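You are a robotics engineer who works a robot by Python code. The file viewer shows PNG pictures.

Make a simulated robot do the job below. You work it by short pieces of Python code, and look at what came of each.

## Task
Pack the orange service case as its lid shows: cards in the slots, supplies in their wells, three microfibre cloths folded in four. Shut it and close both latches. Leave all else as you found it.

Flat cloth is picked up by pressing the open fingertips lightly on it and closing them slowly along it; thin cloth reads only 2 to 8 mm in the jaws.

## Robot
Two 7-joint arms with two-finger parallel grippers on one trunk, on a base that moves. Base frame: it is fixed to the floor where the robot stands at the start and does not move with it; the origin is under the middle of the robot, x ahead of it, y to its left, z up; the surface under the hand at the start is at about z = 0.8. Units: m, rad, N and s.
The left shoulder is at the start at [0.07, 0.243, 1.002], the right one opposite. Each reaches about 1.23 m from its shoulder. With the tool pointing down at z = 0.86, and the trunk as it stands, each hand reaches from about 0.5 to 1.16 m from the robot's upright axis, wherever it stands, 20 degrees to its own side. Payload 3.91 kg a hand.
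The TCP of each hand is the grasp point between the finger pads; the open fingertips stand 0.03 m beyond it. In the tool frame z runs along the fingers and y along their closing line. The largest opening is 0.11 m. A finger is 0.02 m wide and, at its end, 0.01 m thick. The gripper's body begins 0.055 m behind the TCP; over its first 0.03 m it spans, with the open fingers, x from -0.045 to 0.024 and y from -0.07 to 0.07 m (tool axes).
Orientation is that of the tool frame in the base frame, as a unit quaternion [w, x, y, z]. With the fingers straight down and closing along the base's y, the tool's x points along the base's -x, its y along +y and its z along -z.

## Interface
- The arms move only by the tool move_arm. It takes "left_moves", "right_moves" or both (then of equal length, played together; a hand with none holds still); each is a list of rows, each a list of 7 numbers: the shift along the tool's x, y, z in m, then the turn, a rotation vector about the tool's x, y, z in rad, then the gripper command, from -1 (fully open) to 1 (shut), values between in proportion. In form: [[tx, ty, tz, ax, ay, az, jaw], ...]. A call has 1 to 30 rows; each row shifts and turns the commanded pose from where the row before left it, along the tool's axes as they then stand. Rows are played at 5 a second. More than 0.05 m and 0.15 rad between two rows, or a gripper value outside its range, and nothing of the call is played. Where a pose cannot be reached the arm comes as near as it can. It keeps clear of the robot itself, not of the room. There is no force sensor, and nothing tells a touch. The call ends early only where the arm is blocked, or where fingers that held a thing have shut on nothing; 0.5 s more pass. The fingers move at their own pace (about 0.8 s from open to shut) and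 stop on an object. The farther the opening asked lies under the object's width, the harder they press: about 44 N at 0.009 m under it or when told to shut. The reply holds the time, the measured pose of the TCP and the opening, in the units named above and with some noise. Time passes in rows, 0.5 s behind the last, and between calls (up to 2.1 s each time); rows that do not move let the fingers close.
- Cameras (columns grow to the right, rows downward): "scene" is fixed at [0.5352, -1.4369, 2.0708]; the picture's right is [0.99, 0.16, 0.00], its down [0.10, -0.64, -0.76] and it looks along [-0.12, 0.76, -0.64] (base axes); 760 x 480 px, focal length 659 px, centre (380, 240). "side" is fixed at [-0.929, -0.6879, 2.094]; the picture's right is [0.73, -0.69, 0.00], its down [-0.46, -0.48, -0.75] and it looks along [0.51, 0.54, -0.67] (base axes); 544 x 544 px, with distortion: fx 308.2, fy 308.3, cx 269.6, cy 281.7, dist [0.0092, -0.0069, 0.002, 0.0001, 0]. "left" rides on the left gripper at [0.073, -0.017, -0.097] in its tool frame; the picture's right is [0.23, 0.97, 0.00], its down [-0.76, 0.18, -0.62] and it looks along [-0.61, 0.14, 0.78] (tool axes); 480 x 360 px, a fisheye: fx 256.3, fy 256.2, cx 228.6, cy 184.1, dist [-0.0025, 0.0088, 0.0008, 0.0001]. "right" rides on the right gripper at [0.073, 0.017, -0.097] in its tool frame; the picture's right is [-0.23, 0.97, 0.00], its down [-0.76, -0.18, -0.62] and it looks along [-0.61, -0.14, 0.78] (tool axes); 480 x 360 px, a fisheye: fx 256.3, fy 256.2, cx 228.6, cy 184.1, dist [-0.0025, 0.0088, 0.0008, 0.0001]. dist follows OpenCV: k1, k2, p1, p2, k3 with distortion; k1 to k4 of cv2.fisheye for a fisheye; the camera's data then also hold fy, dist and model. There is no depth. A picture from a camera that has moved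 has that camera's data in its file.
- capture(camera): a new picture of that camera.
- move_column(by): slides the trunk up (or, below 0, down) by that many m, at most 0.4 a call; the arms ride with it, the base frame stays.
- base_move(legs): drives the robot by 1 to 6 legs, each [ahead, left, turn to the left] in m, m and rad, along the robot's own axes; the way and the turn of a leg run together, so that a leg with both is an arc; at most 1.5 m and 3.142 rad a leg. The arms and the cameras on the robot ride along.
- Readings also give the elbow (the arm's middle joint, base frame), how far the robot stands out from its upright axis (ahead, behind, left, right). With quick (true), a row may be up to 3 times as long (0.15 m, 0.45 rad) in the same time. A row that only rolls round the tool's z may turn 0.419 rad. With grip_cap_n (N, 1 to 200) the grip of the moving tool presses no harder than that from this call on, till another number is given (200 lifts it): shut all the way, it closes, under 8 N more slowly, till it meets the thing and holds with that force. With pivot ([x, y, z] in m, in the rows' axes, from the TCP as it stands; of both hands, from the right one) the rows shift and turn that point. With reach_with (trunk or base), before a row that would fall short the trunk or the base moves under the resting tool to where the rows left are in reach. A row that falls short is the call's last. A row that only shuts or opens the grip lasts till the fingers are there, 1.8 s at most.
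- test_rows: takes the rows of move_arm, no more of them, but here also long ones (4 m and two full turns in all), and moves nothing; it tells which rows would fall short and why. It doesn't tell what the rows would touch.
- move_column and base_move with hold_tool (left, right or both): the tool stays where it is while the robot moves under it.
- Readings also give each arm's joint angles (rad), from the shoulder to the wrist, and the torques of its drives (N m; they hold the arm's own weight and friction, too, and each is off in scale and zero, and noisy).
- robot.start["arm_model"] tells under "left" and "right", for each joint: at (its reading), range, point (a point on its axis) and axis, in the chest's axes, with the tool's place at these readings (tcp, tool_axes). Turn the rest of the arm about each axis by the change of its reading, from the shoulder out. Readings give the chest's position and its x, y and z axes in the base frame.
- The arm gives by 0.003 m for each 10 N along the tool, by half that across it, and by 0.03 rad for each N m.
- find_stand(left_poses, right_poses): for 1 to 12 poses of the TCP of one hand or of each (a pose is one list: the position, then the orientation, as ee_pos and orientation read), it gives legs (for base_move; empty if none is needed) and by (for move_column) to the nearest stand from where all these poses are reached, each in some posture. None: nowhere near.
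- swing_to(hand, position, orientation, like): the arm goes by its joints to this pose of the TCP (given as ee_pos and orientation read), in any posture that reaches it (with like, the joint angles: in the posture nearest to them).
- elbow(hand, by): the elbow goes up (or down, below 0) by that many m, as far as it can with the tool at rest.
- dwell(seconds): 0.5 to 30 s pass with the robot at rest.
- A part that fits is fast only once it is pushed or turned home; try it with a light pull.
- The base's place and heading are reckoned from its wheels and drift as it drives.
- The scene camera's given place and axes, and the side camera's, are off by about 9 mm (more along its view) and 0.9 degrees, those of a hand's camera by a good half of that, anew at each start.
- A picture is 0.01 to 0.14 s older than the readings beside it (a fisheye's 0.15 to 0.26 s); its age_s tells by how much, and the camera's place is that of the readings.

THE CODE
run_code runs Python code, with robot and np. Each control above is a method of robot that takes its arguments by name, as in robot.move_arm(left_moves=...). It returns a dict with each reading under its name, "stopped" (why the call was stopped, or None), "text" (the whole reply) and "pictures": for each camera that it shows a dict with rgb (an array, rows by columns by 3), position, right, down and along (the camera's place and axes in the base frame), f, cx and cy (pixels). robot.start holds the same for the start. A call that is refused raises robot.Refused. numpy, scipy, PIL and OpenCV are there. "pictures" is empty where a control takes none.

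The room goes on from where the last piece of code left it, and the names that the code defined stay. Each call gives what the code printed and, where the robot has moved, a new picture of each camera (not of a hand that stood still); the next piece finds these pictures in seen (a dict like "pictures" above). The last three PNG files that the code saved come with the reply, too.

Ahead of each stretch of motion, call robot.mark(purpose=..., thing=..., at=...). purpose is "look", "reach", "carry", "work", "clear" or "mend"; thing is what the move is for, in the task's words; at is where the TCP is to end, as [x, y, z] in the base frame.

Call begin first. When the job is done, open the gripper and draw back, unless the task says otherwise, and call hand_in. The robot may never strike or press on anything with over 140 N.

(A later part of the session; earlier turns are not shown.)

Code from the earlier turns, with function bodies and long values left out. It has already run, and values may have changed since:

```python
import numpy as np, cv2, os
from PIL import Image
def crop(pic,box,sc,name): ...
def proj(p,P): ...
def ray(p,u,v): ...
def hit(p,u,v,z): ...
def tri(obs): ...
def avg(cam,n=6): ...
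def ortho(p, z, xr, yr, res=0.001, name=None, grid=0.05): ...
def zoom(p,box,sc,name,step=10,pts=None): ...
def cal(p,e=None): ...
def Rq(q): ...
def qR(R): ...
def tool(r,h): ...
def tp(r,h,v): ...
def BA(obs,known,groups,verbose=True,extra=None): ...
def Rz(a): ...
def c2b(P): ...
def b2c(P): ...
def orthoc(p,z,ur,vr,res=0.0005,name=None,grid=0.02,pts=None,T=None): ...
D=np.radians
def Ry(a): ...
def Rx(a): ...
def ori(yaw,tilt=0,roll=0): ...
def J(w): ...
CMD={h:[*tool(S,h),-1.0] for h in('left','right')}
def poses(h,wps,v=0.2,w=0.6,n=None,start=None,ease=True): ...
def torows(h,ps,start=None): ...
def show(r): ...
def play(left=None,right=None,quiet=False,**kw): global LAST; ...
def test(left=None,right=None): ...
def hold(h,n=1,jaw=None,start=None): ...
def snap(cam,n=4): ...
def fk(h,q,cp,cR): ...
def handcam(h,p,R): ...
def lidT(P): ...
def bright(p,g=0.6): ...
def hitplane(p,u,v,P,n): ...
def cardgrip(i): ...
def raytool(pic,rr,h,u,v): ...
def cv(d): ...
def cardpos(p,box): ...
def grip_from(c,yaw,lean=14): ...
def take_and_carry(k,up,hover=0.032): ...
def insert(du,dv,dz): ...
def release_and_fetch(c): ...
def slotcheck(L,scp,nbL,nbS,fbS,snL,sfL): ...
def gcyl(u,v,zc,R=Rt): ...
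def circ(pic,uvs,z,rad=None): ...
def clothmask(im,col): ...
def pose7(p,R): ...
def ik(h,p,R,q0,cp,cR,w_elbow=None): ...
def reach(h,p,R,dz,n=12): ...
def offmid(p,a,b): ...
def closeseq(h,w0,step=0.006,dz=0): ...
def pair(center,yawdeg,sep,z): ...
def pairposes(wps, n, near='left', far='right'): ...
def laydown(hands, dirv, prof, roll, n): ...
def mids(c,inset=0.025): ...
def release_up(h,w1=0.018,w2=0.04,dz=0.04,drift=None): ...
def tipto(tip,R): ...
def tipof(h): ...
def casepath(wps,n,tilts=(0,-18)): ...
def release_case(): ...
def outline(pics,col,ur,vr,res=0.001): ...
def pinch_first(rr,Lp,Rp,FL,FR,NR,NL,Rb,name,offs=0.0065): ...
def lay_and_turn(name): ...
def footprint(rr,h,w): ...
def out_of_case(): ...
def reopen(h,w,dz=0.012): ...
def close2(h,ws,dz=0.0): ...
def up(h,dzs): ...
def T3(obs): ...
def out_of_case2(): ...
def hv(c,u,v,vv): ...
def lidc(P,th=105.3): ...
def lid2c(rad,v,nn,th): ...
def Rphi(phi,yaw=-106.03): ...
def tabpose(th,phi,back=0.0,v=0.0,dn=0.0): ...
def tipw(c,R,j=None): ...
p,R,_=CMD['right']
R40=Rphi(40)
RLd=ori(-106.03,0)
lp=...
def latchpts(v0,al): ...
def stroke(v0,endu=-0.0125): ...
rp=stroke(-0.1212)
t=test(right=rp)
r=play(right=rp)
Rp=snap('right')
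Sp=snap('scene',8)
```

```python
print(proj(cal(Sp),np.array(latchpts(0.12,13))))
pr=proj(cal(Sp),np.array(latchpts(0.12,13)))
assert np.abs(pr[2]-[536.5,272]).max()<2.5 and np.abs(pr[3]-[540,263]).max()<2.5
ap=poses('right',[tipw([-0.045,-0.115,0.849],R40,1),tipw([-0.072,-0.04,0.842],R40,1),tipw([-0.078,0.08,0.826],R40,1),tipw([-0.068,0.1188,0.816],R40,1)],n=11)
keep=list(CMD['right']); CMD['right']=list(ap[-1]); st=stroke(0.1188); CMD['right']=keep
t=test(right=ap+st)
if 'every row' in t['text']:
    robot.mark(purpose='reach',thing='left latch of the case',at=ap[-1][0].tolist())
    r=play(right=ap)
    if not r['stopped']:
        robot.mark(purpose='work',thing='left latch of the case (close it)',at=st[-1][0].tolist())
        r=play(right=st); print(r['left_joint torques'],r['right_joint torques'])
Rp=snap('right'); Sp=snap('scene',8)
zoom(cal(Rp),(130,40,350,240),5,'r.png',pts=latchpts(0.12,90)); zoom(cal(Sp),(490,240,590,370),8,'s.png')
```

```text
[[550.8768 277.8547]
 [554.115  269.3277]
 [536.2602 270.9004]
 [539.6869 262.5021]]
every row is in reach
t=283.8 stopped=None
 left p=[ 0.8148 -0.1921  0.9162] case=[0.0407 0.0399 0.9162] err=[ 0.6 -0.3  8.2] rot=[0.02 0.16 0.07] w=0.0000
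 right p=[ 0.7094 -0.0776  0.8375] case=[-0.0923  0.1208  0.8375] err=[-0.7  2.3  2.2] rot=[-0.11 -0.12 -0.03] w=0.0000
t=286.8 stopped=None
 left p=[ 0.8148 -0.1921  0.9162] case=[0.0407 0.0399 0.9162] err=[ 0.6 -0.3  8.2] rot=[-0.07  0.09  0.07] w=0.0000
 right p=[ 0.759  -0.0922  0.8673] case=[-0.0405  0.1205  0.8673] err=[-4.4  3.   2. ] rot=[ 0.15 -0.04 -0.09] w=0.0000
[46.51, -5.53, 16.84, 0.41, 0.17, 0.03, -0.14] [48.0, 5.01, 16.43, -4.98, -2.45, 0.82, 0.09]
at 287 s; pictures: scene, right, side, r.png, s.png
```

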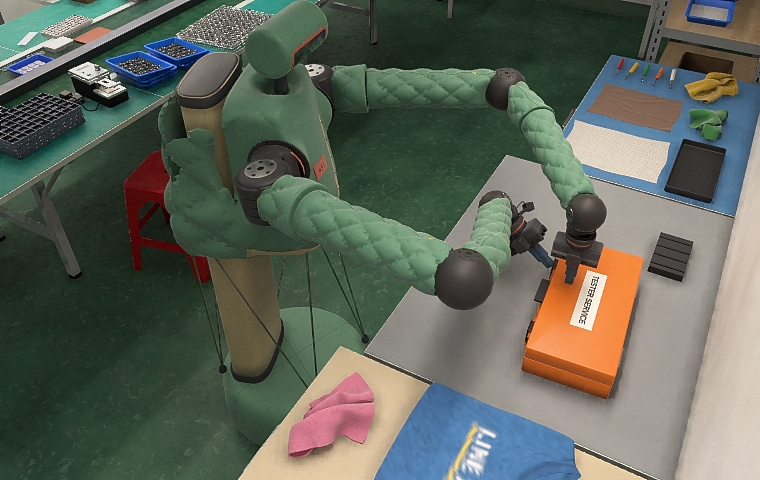

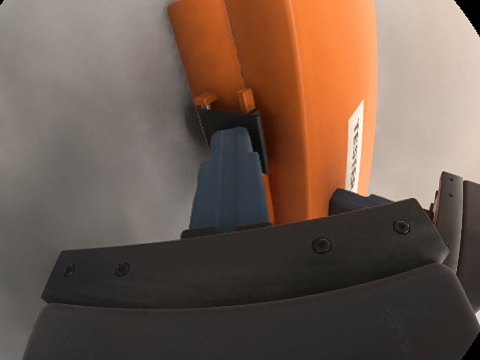

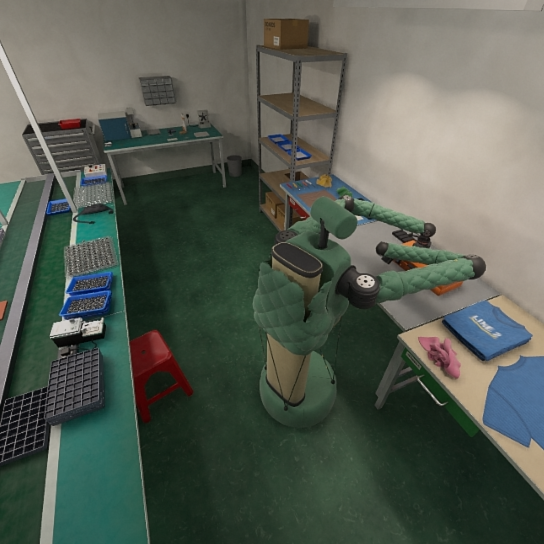

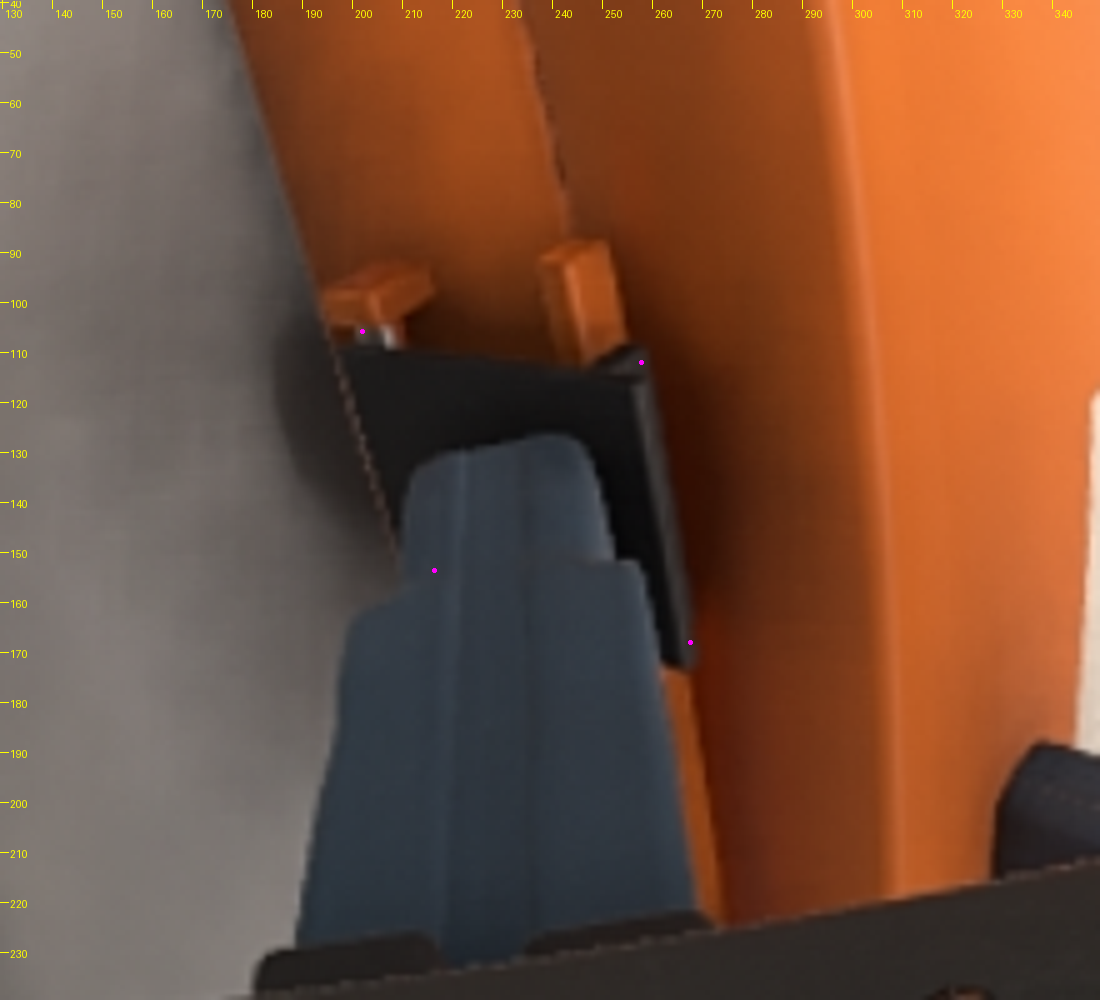

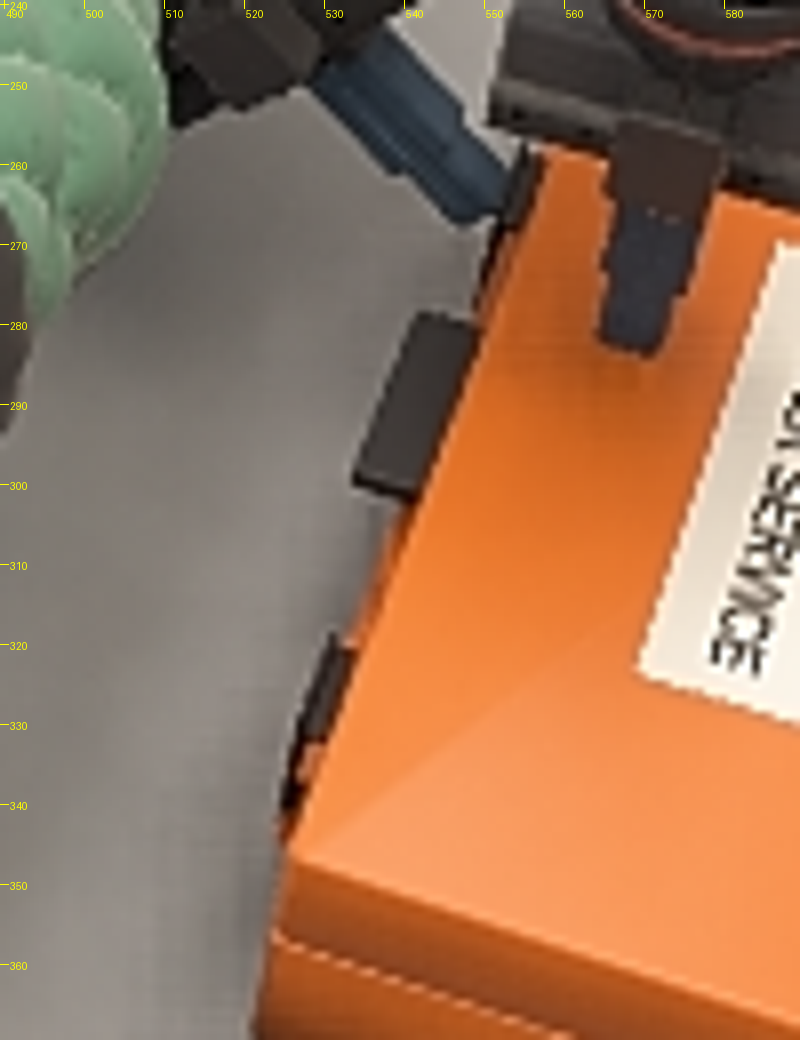

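```python
rp=poses('right',[tipw([-0.05,0.112,0.862],R40,1),tipw([-0.10,0.06,0.895],Rphi(44),0),tipw([-0.14,-0.01,0.93],Rphi(50),-1)],n=10)
lp=poses('left',[tipw([0.04,0.045,0.92],RLd,1),tipw([0.03,0.14,0.98],RLd,0),tipw([-0.01,0.28,1.01],RLd,-1)],n=10)
t=test(left=lp,right=rp)
if 'every row' in t['text']:
    robot.mark(purpose='clear',thing='orange service case',at=rp[-1][0].tolist())
    r=play(left=lp,right=rp)
Rp=snap('right'); Lp=snap('left'); Sp=snap('scene',8); Dp=snap('side',8)
Image.fromarray(np.hstack([Lp['rgb'],Rp['rgb']])).resize((1920,720),Image.BICUBIC).save('lr.png')
zoom(cal(Sp),(500,225,660,405),6,'s.png')
S0=robot.start['pictures']['scene']['rgb']; D0=robot.start['pictures']['side']['rgb']
top=np.hstack([S0,Sp['rgb']]); bot=np.zeros((544,1520,3),np.uint8); bot[:,:544]=D0; bot[:,760:1304]=Dp['rgb']
Image.fromarray(np.vstack([top,bot])).save('cmp.png')
```

```text
every row is in reach
t=289.3 stopped=None
 left p=[0.8326 0.0529 1.0414] case=[-0.0099  0.2803  1.0414] err=[0.2 0.2 1.4] rot=[-0.05 -0.32  0.07] w=0.1102
 right p=[ 0.6084 -0.1832  0.9548] case=[-0.1602 -0.0086  0.9548] err=[-0.4  1.6  1.8] rot=[-0.4   0.22 -0.1 ] w=0.1098
at 289 s; pictures: scene, right, left, side, lr.png, s.png, cmp.png
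```

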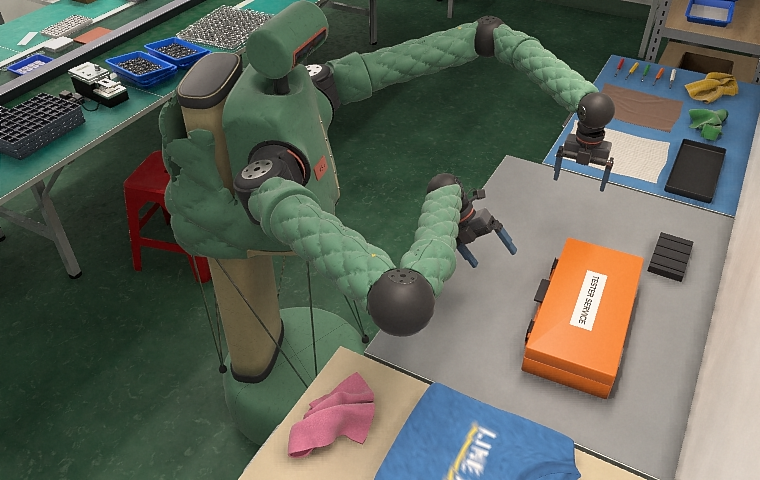

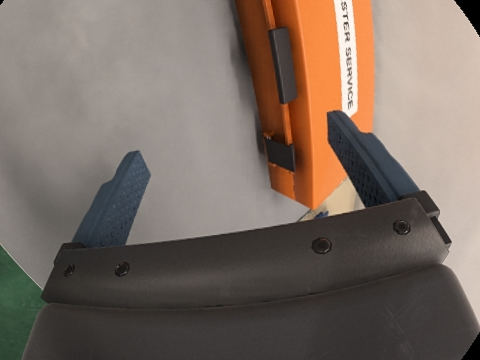

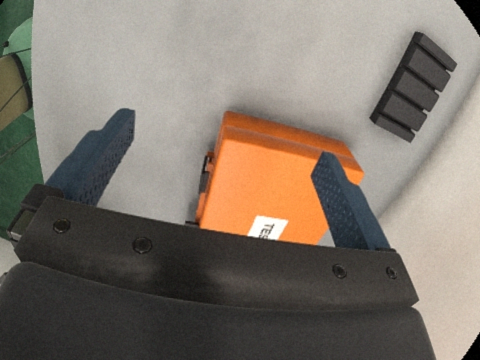

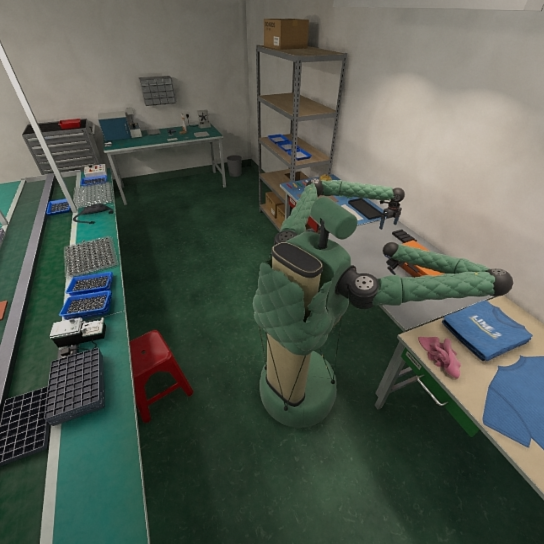

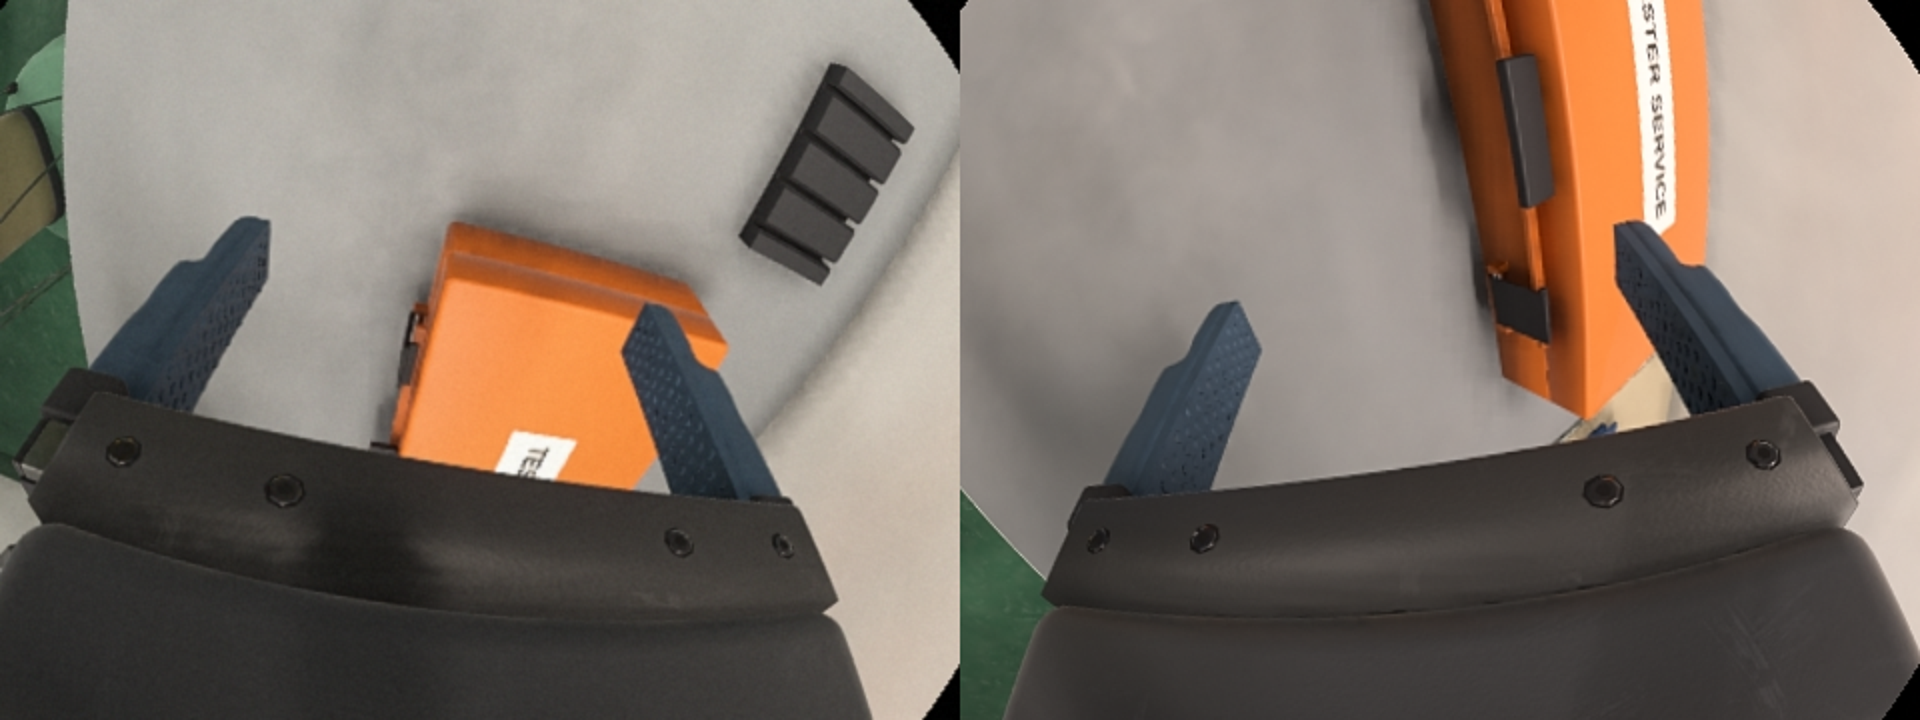

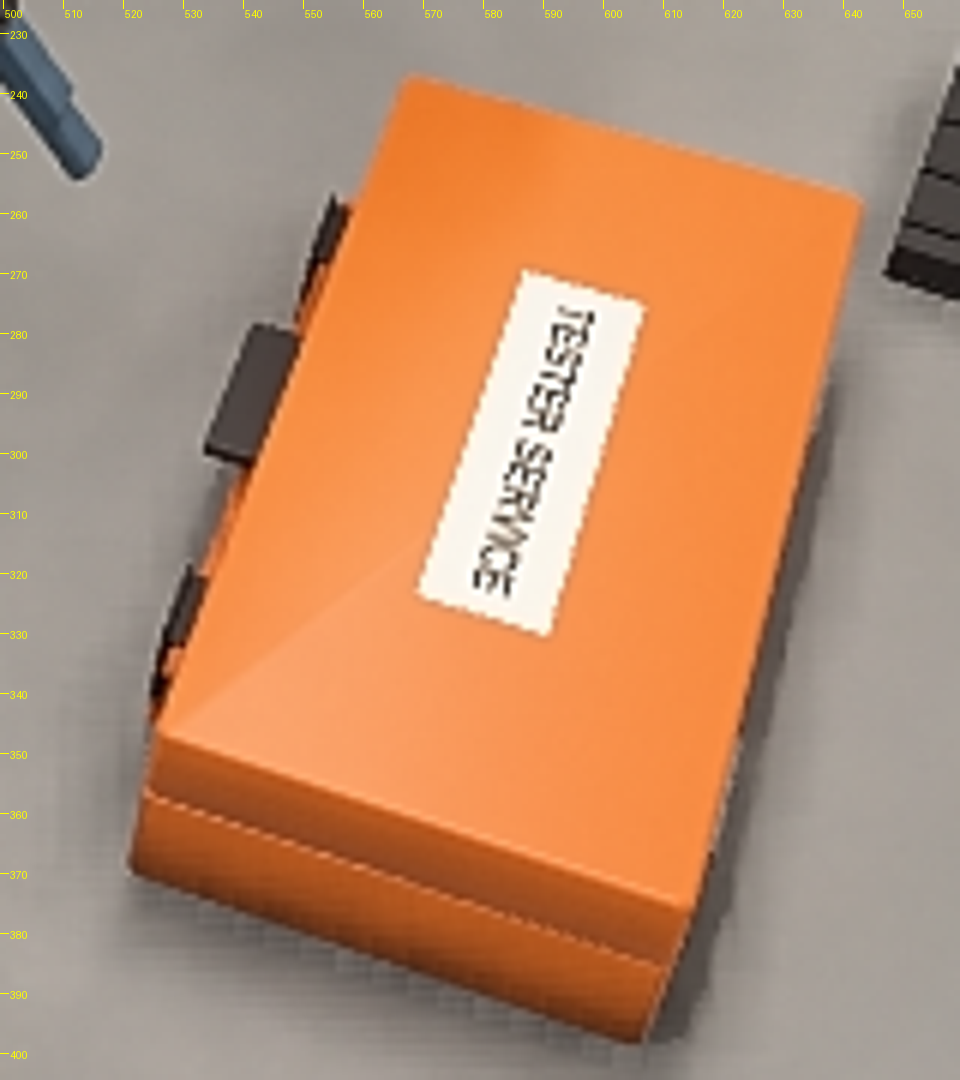

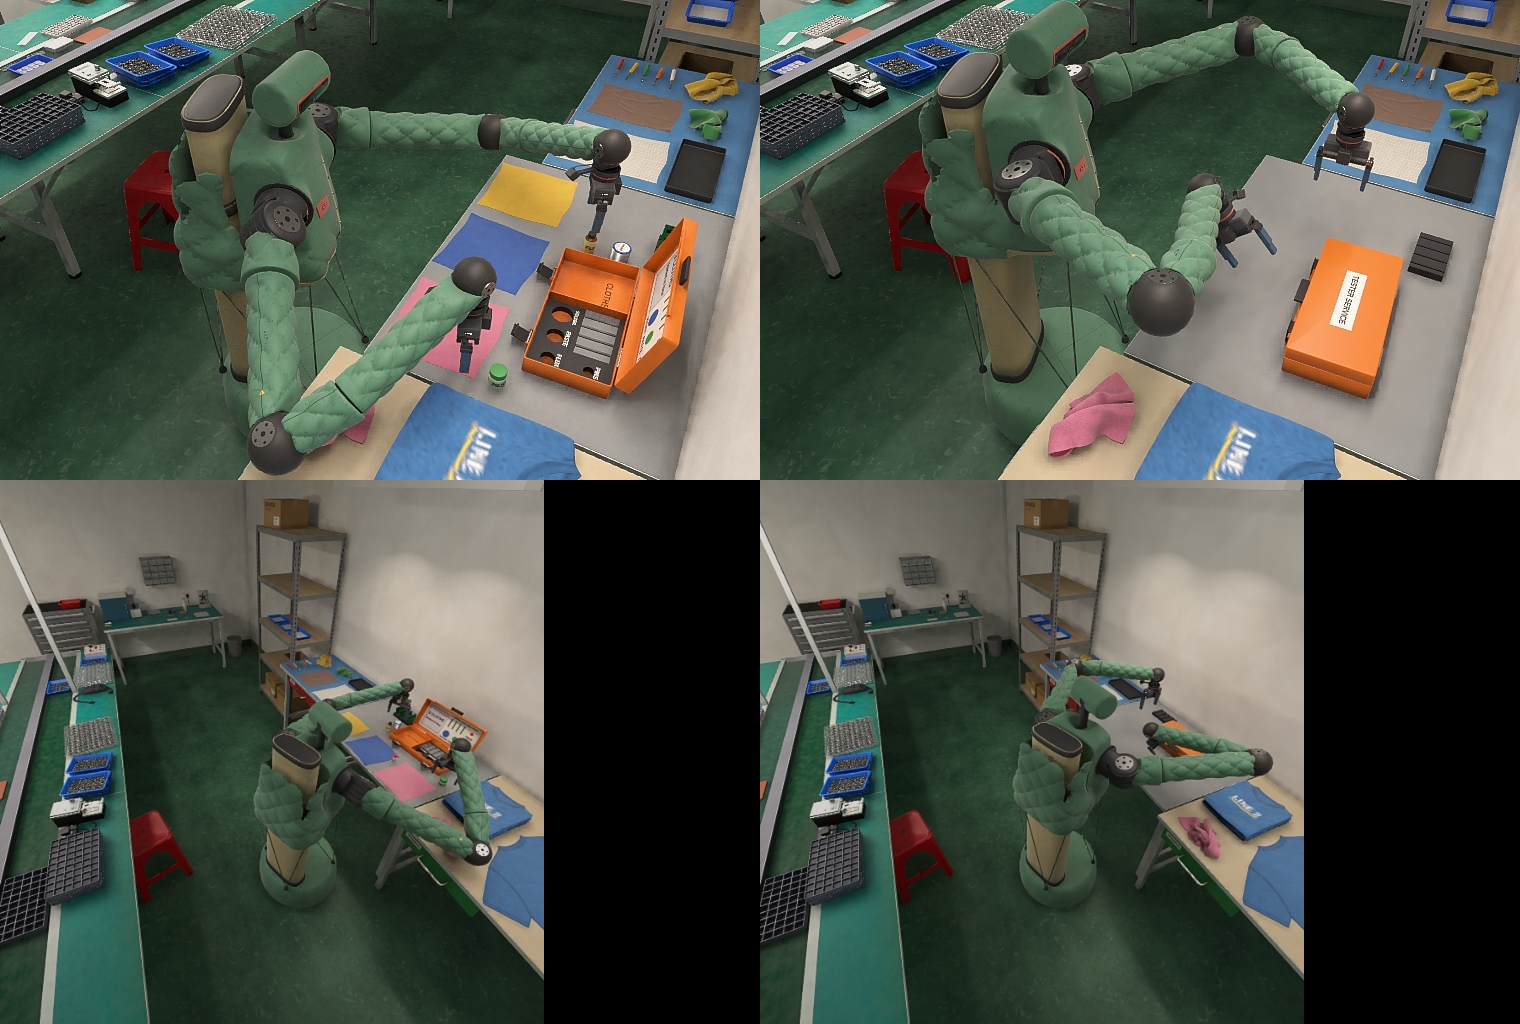

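Request:
hand_in()

```text
Handed in.
```

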